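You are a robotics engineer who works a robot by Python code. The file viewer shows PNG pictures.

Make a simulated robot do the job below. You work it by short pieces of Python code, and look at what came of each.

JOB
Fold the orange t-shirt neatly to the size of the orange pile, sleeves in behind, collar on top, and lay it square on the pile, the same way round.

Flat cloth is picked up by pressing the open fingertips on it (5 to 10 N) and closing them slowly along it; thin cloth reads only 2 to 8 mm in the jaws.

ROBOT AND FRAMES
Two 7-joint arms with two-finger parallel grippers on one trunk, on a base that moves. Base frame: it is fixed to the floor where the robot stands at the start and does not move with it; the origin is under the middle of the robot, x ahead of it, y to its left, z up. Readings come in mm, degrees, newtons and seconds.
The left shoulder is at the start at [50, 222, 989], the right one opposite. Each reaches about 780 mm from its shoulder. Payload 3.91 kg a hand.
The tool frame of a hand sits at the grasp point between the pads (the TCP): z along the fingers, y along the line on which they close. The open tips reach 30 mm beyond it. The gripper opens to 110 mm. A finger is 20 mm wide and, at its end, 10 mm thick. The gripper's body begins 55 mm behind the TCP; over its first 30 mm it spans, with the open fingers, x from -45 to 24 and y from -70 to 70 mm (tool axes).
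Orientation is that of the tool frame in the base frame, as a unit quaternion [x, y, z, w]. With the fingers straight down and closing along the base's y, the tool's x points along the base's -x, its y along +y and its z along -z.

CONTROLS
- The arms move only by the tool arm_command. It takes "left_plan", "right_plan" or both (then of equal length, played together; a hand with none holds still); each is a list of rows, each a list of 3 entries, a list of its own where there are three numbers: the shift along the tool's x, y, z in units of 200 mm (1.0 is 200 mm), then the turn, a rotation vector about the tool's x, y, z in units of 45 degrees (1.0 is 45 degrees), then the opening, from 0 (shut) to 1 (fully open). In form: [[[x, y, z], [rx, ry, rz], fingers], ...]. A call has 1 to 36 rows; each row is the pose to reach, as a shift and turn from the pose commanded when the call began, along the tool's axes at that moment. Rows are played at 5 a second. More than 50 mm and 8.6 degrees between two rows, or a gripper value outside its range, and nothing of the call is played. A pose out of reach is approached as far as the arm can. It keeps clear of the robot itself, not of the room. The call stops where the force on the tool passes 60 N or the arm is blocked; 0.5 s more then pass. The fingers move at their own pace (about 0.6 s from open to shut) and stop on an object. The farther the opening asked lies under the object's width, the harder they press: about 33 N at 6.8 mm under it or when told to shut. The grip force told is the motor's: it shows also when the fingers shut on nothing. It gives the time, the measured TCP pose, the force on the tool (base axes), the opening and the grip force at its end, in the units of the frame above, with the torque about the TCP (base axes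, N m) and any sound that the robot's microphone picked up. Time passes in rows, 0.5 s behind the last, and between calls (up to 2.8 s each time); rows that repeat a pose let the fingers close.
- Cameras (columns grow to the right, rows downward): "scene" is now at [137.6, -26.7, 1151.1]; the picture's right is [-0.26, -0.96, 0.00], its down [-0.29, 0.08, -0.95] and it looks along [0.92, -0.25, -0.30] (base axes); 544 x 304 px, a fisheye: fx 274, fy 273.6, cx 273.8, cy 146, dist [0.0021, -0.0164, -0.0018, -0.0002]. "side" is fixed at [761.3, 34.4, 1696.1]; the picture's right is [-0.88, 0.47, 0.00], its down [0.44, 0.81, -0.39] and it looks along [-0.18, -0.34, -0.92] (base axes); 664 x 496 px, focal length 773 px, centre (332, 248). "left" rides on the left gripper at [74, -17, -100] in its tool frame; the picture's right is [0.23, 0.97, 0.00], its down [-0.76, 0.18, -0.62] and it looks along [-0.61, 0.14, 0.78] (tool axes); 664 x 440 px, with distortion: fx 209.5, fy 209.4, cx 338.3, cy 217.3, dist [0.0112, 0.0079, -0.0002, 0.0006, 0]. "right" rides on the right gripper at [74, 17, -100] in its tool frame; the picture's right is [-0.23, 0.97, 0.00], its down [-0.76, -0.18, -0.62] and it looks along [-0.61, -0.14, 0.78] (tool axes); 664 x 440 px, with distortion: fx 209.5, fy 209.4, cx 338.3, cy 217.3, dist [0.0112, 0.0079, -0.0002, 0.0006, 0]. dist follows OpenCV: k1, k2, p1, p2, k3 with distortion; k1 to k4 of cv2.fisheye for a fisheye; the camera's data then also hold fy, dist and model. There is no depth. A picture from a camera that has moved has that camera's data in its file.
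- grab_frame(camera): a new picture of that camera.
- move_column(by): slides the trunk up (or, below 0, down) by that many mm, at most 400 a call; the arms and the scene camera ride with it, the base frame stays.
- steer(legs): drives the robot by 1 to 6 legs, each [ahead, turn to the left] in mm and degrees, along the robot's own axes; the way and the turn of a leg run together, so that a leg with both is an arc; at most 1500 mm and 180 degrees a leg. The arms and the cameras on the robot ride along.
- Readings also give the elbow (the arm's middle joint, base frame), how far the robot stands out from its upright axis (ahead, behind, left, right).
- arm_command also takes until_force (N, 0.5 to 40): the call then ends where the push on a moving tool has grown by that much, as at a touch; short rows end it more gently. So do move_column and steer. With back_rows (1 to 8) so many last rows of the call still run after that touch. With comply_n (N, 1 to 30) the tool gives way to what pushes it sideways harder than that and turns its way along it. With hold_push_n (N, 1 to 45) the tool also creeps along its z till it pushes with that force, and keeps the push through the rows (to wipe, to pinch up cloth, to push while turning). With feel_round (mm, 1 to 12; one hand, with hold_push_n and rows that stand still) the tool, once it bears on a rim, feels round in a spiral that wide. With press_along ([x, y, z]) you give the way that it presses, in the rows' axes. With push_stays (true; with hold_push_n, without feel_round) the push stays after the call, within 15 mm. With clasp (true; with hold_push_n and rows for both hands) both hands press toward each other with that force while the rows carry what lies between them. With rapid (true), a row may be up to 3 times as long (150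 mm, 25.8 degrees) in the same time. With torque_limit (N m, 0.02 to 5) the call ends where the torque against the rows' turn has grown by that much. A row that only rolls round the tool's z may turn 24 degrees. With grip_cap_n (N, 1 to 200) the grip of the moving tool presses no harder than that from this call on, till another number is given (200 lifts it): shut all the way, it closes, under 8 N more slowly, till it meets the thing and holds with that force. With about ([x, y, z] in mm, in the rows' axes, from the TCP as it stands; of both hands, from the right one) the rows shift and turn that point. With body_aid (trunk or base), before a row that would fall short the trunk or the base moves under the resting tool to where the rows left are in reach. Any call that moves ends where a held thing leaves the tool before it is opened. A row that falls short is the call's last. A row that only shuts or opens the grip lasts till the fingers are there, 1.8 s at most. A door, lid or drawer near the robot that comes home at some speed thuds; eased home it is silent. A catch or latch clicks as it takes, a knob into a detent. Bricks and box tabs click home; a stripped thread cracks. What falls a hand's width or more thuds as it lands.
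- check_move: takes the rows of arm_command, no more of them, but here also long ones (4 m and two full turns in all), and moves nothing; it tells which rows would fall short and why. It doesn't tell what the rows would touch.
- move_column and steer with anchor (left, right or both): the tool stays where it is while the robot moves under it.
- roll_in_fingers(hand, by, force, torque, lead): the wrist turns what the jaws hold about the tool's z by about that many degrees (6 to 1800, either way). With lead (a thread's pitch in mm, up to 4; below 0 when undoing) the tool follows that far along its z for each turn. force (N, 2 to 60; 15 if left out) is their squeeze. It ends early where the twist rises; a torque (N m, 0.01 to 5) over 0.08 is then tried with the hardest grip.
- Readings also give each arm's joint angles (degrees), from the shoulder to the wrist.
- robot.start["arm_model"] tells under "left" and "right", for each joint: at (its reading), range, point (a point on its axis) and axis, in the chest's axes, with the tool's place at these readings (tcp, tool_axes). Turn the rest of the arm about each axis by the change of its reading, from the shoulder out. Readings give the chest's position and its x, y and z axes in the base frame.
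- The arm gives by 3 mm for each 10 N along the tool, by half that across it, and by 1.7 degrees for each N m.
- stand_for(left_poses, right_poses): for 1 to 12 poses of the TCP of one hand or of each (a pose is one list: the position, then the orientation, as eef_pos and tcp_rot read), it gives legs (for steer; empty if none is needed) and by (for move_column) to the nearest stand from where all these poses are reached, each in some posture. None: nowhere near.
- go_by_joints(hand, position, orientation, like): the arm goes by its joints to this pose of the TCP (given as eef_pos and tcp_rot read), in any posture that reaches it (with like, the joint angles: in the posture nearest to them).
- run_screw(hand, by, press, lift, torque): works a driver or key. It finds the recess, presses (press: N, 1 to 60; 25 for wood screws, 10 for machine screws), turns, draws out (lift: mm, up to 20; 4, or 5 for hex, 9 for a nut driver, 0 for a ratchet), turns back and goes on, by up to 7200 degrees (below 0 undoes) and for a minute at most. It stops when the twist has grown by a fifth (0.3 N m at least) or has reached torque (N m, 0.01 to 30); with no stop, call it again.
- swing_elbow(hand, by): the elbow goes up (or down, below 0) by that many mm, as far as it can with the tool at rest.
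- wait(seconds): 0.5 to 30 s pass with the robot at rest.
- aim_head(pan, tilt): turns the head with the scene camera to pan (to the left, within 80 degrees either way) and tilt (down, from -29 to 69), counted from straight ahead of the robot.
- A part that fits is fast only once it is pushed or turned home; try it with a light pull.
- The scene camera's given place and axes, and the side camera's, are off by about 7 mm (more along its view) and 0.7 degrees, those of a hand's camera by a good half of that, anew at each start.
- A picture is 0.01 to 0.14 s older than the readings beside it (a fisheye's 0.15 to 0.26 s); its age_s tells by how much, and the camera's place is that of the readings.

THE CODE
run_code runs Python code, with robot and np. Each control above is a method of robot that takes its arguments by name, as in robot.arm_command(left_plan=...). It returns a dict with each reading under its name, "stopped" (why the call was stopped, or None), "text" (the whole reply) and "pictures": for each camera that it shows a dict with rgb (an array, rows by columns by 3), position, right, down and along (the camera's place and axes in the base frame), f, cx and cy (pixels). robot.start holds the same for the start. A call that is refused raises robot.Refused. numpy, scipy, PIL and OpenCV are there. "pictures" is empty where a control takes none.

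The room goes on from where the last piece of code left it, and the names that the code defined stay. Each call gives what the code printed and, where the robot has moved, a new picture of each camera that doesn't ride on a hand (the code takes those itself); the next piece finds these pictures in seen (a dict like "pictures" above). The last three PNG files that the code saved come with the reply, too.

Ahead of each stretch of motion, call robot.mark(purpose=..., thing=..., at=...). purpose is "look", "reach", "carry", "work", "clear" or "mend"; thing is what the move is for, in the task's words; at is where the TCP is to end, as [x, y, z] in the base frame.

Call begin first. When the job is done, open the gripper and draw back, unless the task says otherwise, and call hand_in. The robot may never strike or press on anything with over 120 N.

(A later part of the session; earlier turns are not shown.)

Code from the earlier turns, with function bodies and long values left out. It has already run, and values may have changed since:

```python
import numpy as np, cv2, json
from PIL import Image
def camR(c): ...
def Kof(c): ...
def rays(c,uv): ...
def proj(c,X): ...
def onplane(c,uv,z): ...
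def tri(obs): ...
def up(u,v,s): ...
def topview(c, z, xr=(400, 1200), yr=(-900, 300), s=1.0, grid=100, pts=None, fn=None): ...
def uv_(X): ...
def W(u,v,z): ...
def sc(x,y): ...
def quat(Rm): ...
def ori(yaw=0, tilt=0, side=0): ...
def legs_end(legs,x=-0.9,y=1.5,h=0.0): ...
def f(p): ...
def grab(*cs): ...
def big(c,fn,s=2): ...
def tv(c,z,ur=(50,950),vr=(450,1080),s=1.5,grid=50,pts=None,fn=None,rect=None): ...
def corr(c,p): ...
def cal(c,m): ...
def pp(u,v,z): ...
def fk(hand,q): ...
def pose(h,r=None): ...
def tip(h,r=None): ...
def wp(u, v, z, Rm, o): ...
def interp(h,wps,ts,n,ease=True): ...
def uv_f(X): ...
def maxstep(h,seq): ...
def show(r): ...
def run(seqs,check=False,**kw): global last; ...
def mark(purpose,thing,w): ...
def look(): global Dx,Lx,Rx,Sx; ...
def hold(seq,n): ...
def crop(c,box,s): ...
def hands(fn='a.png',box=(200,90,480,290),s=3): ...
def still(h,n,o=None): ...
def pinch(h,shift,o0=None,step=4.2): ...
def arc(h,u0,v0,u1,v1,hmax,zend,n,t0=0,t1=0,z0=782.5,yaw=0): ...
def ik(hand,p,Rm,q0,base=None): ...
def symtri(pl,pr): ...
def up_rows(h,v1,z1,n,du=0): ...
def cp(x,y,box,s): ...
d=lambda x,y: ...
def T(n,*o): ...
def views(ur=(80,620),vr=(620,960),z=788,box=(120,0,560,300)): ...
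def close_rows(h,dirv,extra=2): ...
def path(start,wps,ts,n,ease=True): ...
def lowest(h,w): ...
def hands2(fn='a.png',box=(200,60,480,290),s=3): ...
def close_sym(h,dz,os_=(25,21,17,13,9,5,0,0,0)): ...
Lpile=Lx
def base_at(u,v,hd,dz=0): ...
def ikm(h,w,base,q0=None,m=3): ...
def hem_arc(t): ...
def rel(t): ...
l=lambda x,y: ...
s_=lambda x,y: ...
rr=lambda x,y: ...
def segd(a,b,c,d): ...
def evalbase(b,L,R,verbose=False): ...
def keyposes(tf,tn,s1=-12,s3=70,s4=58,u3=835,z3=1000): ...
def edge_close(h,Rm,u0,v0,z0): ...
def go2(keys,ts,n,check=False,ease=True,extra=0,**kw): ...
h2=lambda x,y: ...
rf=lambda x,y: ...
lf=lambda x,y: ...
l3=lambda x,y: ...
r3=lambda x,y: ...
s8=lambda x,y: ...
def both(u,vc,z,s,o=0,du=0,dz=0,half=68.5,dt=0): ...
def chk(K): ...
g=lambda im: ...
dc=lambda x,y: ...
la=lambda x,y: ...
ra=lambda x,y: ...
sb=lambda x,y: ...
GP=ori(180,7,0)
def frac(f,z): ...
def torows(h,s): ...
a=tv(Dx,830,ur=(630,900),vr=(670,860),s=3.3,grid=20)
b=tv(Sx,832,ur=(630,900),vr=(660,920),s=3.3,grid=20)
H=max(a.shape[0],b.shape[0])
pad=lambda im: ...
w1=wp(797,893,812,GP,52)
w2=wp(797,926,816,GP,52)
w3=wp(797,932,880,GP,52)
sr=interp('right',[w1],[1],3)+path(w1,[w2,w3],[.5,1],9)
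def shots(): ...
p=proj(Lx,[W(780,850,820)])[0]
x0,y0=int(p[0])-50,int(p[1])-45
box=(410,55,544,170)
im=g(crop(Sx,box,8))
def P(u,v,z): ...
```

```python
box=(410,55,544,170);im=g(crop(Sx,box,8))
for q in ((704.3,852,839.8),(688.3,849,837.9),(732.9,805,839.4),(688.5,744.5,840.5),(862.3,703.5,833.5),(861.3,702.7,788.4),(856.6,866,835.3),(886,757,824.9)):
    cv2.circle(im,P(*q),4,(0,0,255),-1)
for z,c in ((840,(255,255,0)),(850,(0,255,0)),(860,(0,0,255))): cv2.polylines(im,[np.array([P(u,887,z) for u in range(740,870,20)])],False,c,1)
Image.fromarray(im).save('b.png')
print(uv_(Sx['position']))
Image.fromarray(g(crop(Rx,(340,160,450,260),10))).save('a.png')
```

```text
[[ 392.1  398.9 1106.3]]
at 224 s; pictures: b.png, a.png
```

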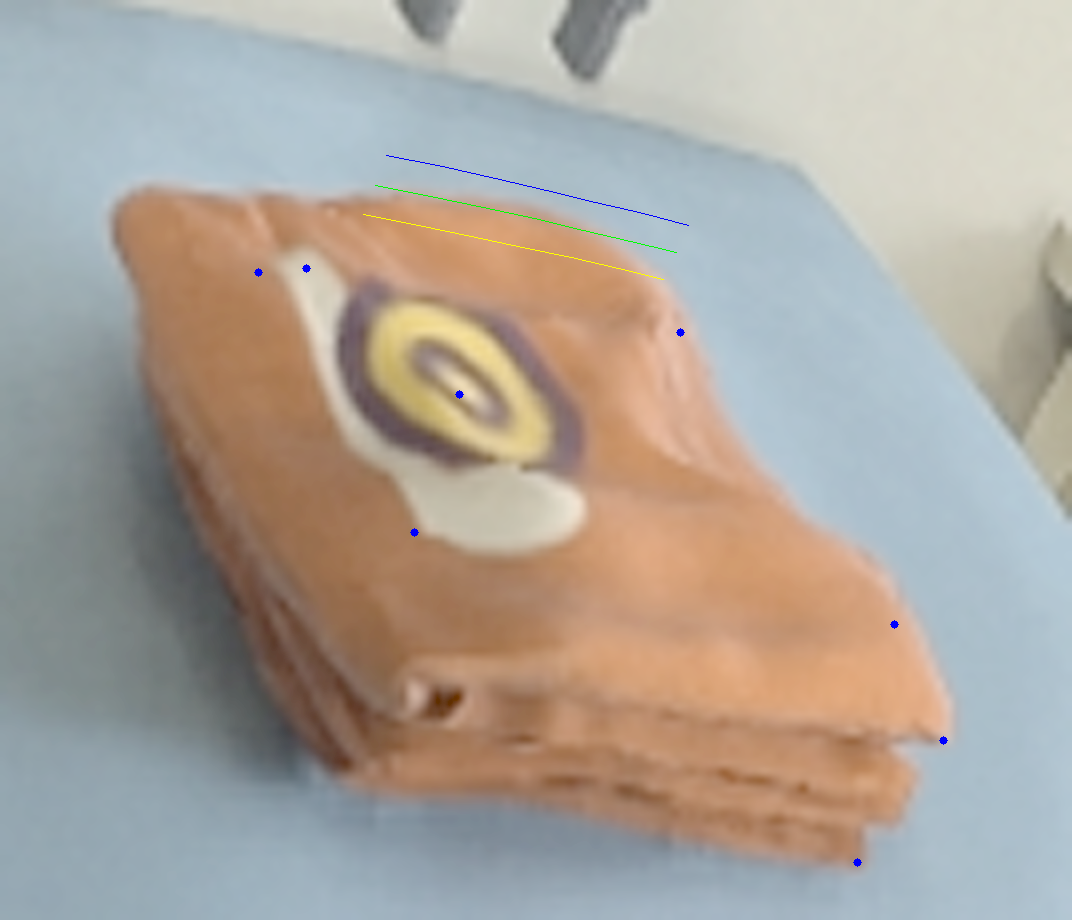

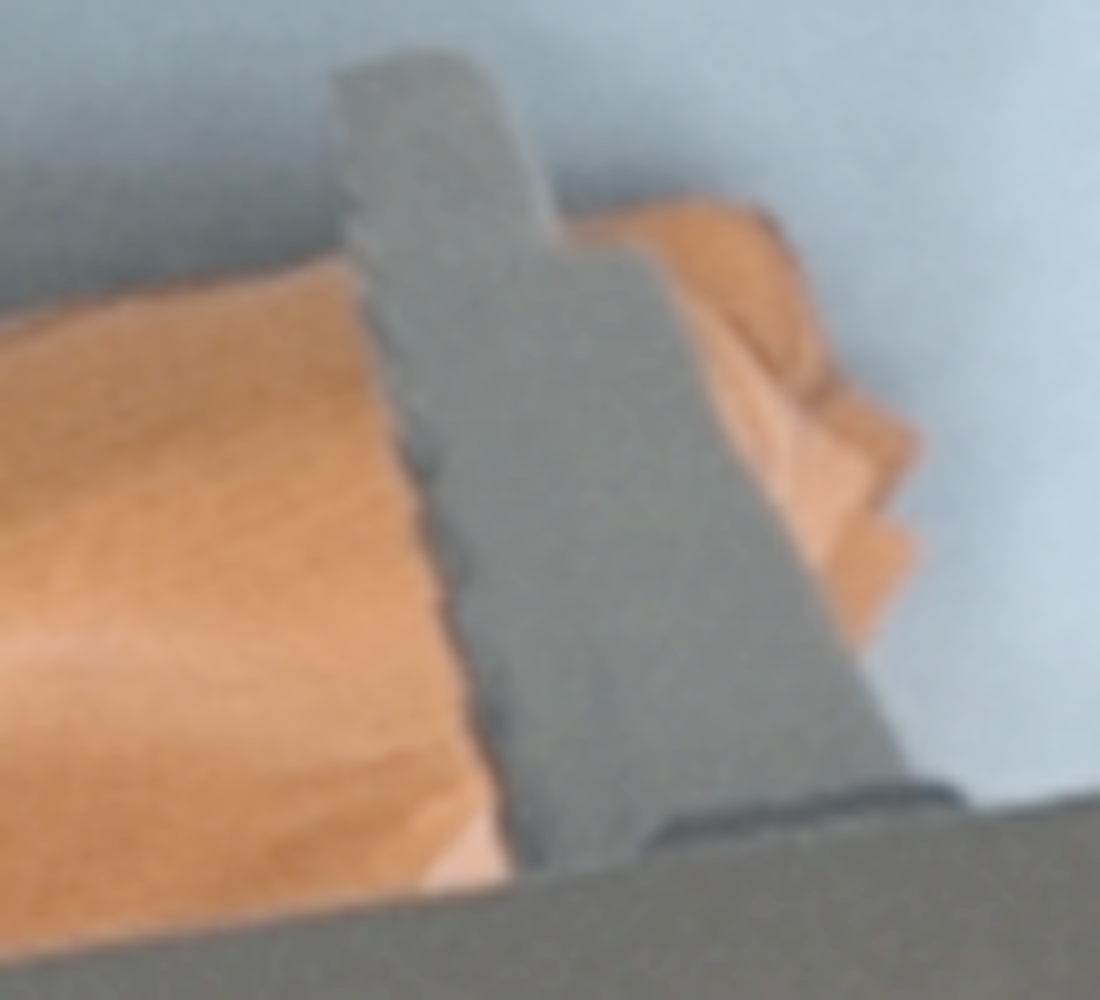

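```python
w1=wp(790,870,965,ori(180,14,0),85);w2=wp(775,700,1030,ori(180,28,0),110)
sr=interp('right',[w1,w2],[.38,1],11)
t=robot.check_move(right_plan=torows('right',sr))['text'];print(t,maxstep('right',sr))
if t.startswith('every'):
    mark('clear','folded orange t-shirt on the pile',w2)
    run({'right':sr})
    look()
    print(uv_(Rx['position']))
    a=tv(Lpile,812,ur=(620,920),vr=(660,940),s=3,grid=20);b=tv(Rx,832,ur=(620,920),vr=(660,940),s=3,grid=20,rect=[(660,704),(880,704),(880,888),(660,888)])
    Image.fromarray(g(np.hstack([a,b]))).save('c.png')
    Image.fromarray(g(crop(Rx,(200,0,480,220),4))).save('a.png')
    Image.fromarray(g(crop(Sx,(410,55,544,175),7))).save('b.png')
```

```text
right hand would fall short: row 11 (row 11: joint 1, 6 at its end (1 is at the shoulder); short by 11.0 mm and 1.0 degrees; another posture of the arm reaches the last pose; with body_aid the robot looks for a place from which the rows are in reach) (np.float64(33.49851324098176), np.float64(2.6126366302319397))
at 224 s; pictures: scene, side
```

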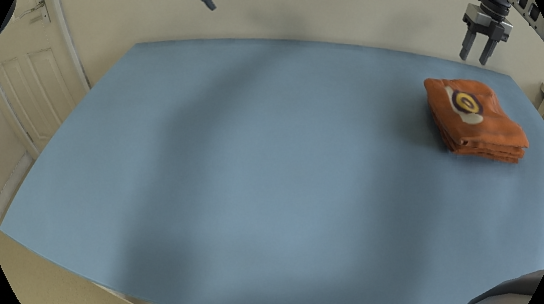

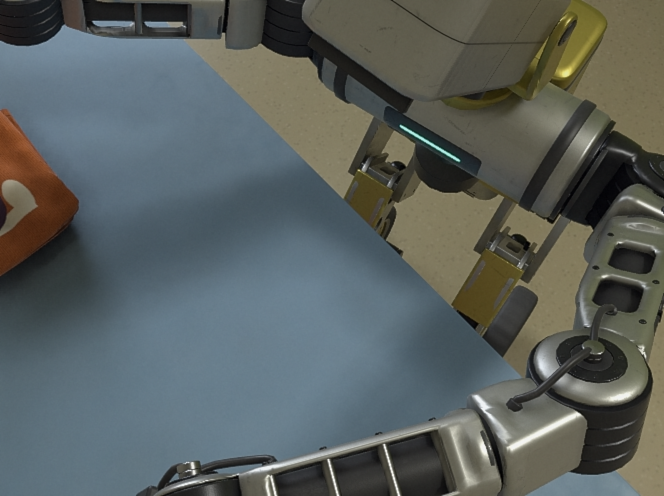

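```python
w1=wp(792,870,955,ori(180,16,0),85);w2=wp(790,710,1005,ori(180,35,0),110)
sr=interp('right',[w1,w2],[.38,1],11)
t=robot.check_move(right_plan=torows('right',sr))['text'];print(t,maxstep('right',sr))
if t.startswith('every'):
    mark('clear','folded orange t-shirt on the pile',w2)
    run({'right':sr})
    look()
    print(uv_(Rx['position']))
    a=tv(Lpile,812,ur=(620,920),vr=(660,940),s=3,grid=20);b=tv(Rx,832,ur=(620,920),vr=(660,940),s=3,grid=20,rect=[(660,704),(880,704),(880,888),(660,888)])
    Image.fromarray(g(np.hstack([a,b]))).save('c.png')
    Image.fromarray(g(crop(Rx,(200,0,480,220),4))).save('a.png')
    Image.fromarray(g(crop(Sx,(410,55,544,175),7))).save('b.png')
```

```text
every row is in reach (np.float64(31.175881262807355), np.float64(3.545721141029061))
t 226.8 stopped None
left tip [265.6 893.2 984.7] F [-1.7, -0.4, -0.3] w 89.6 g 0.1 q [119.6, 7.3, -111.0, 50.0, -55.2, 66.8, 64.2] elbow [  99.2  535.5 1129. ]
right tip [ 790.2  710.1 1005.4] F [0.3, 1.0, 3.2] w 107.8 g 0.1 q [138.3, 99.1, -87.1, 118.3, -91.0, 108.2, 29.0] elbow [903.5 430.7 969. ]
right joints allow a turn about the tool's z of [140.0, -200.0]
stops so far 1
[[ 810.2  697.4 1157.6]]
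at 227 s; pictures: scene, side, c.png, a.png, b.png
```

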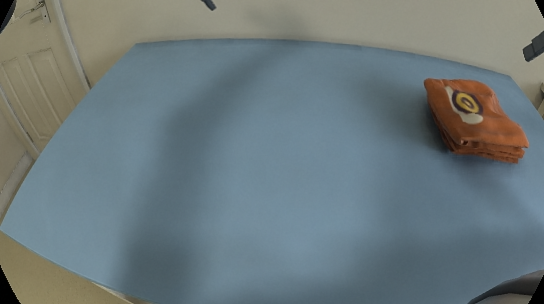

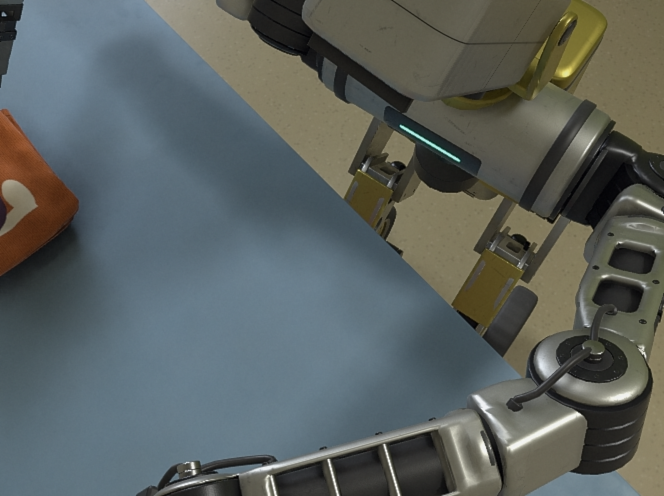

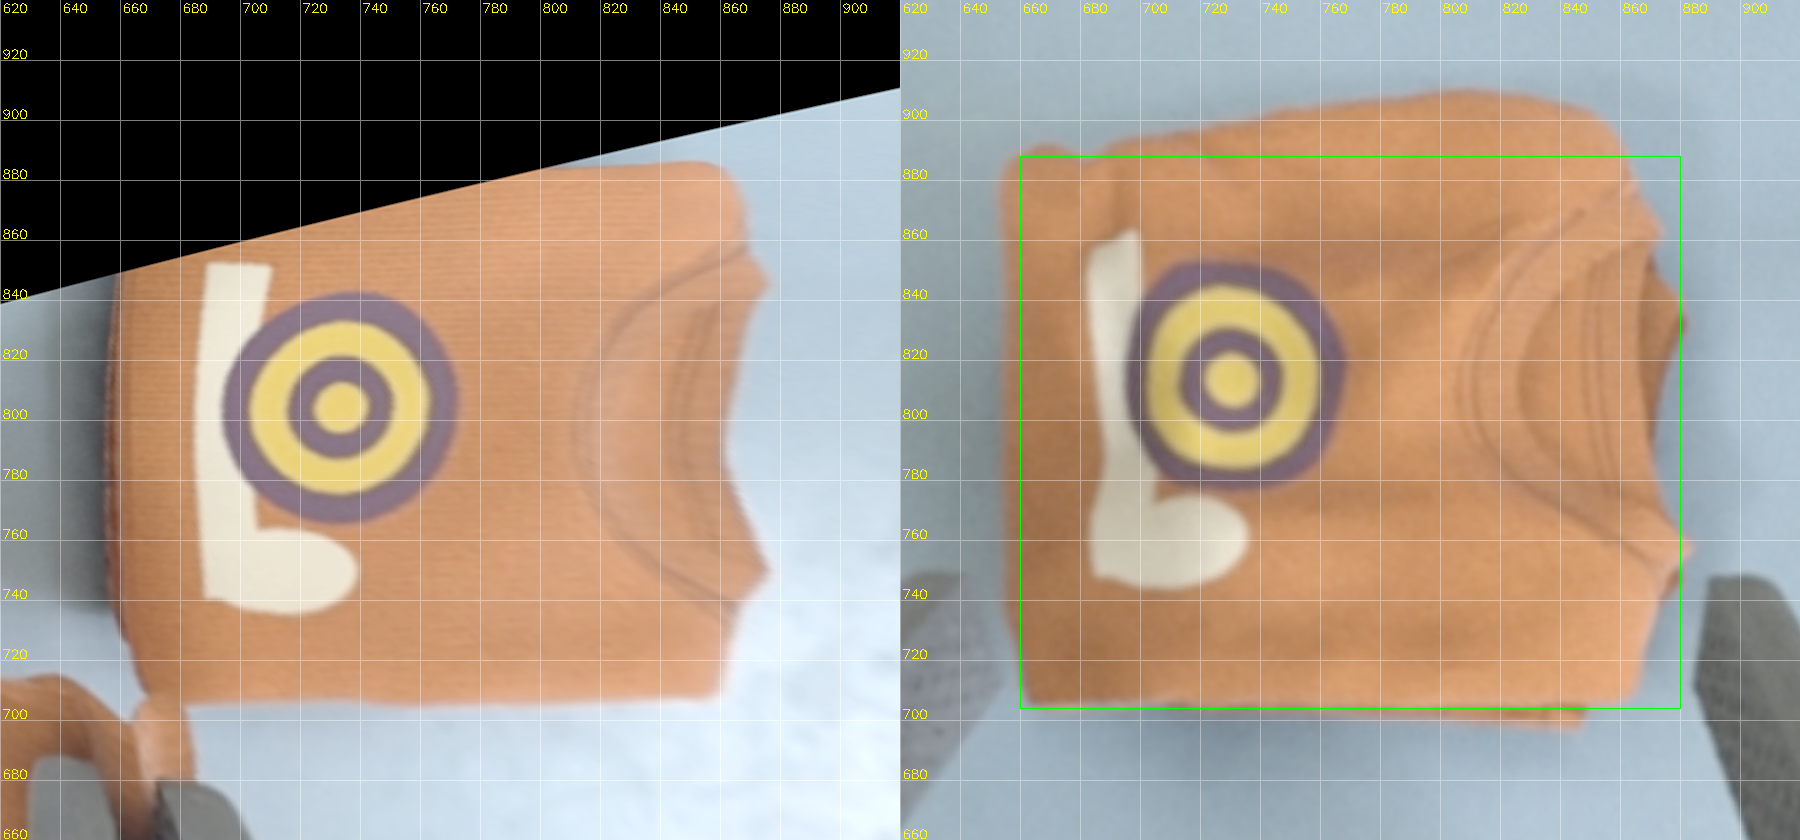

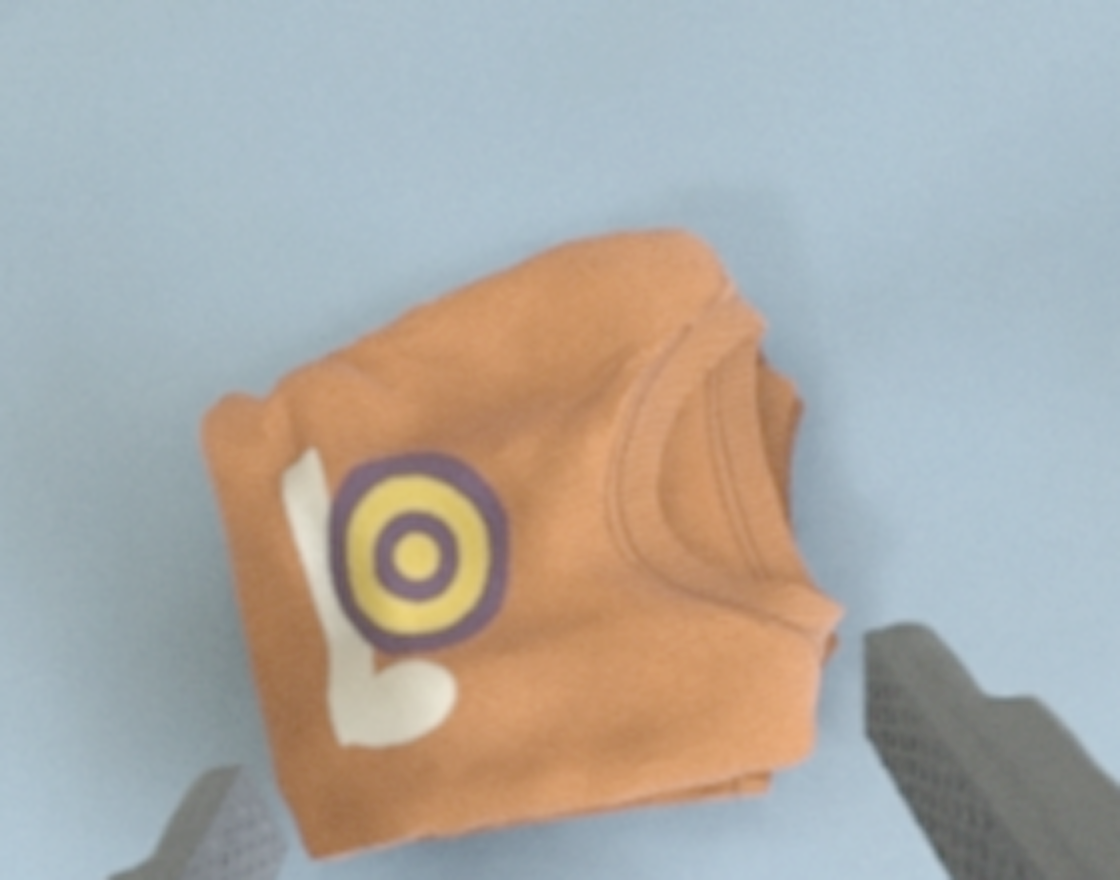

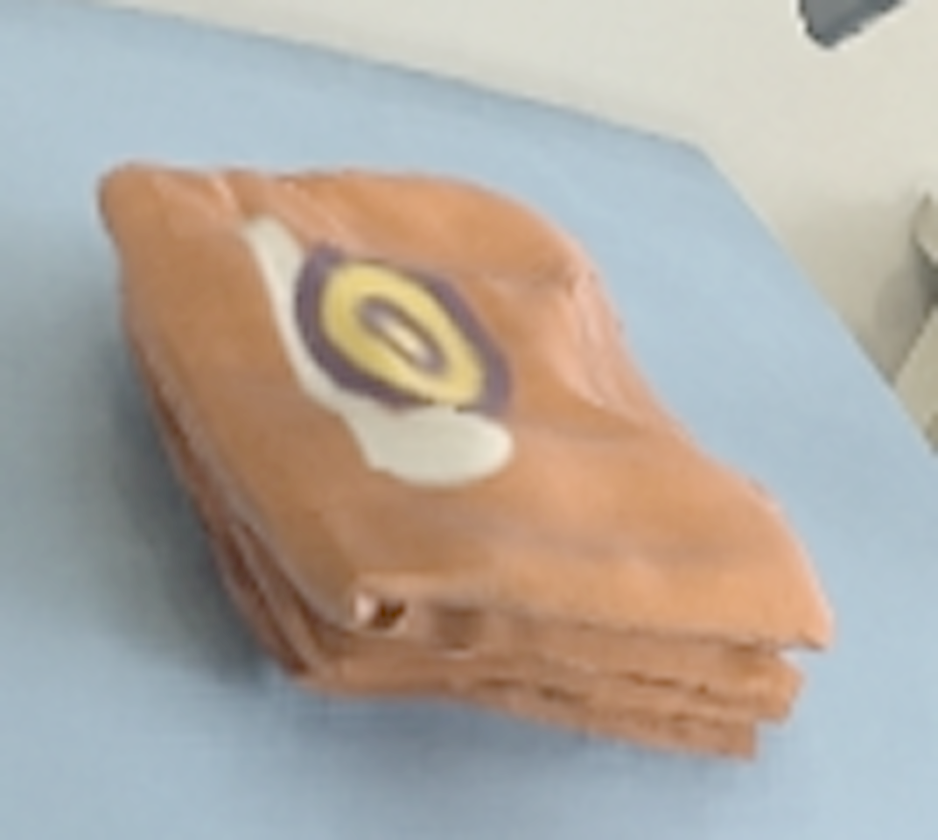

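Request:
hand_in()

```text
Handed in.
```

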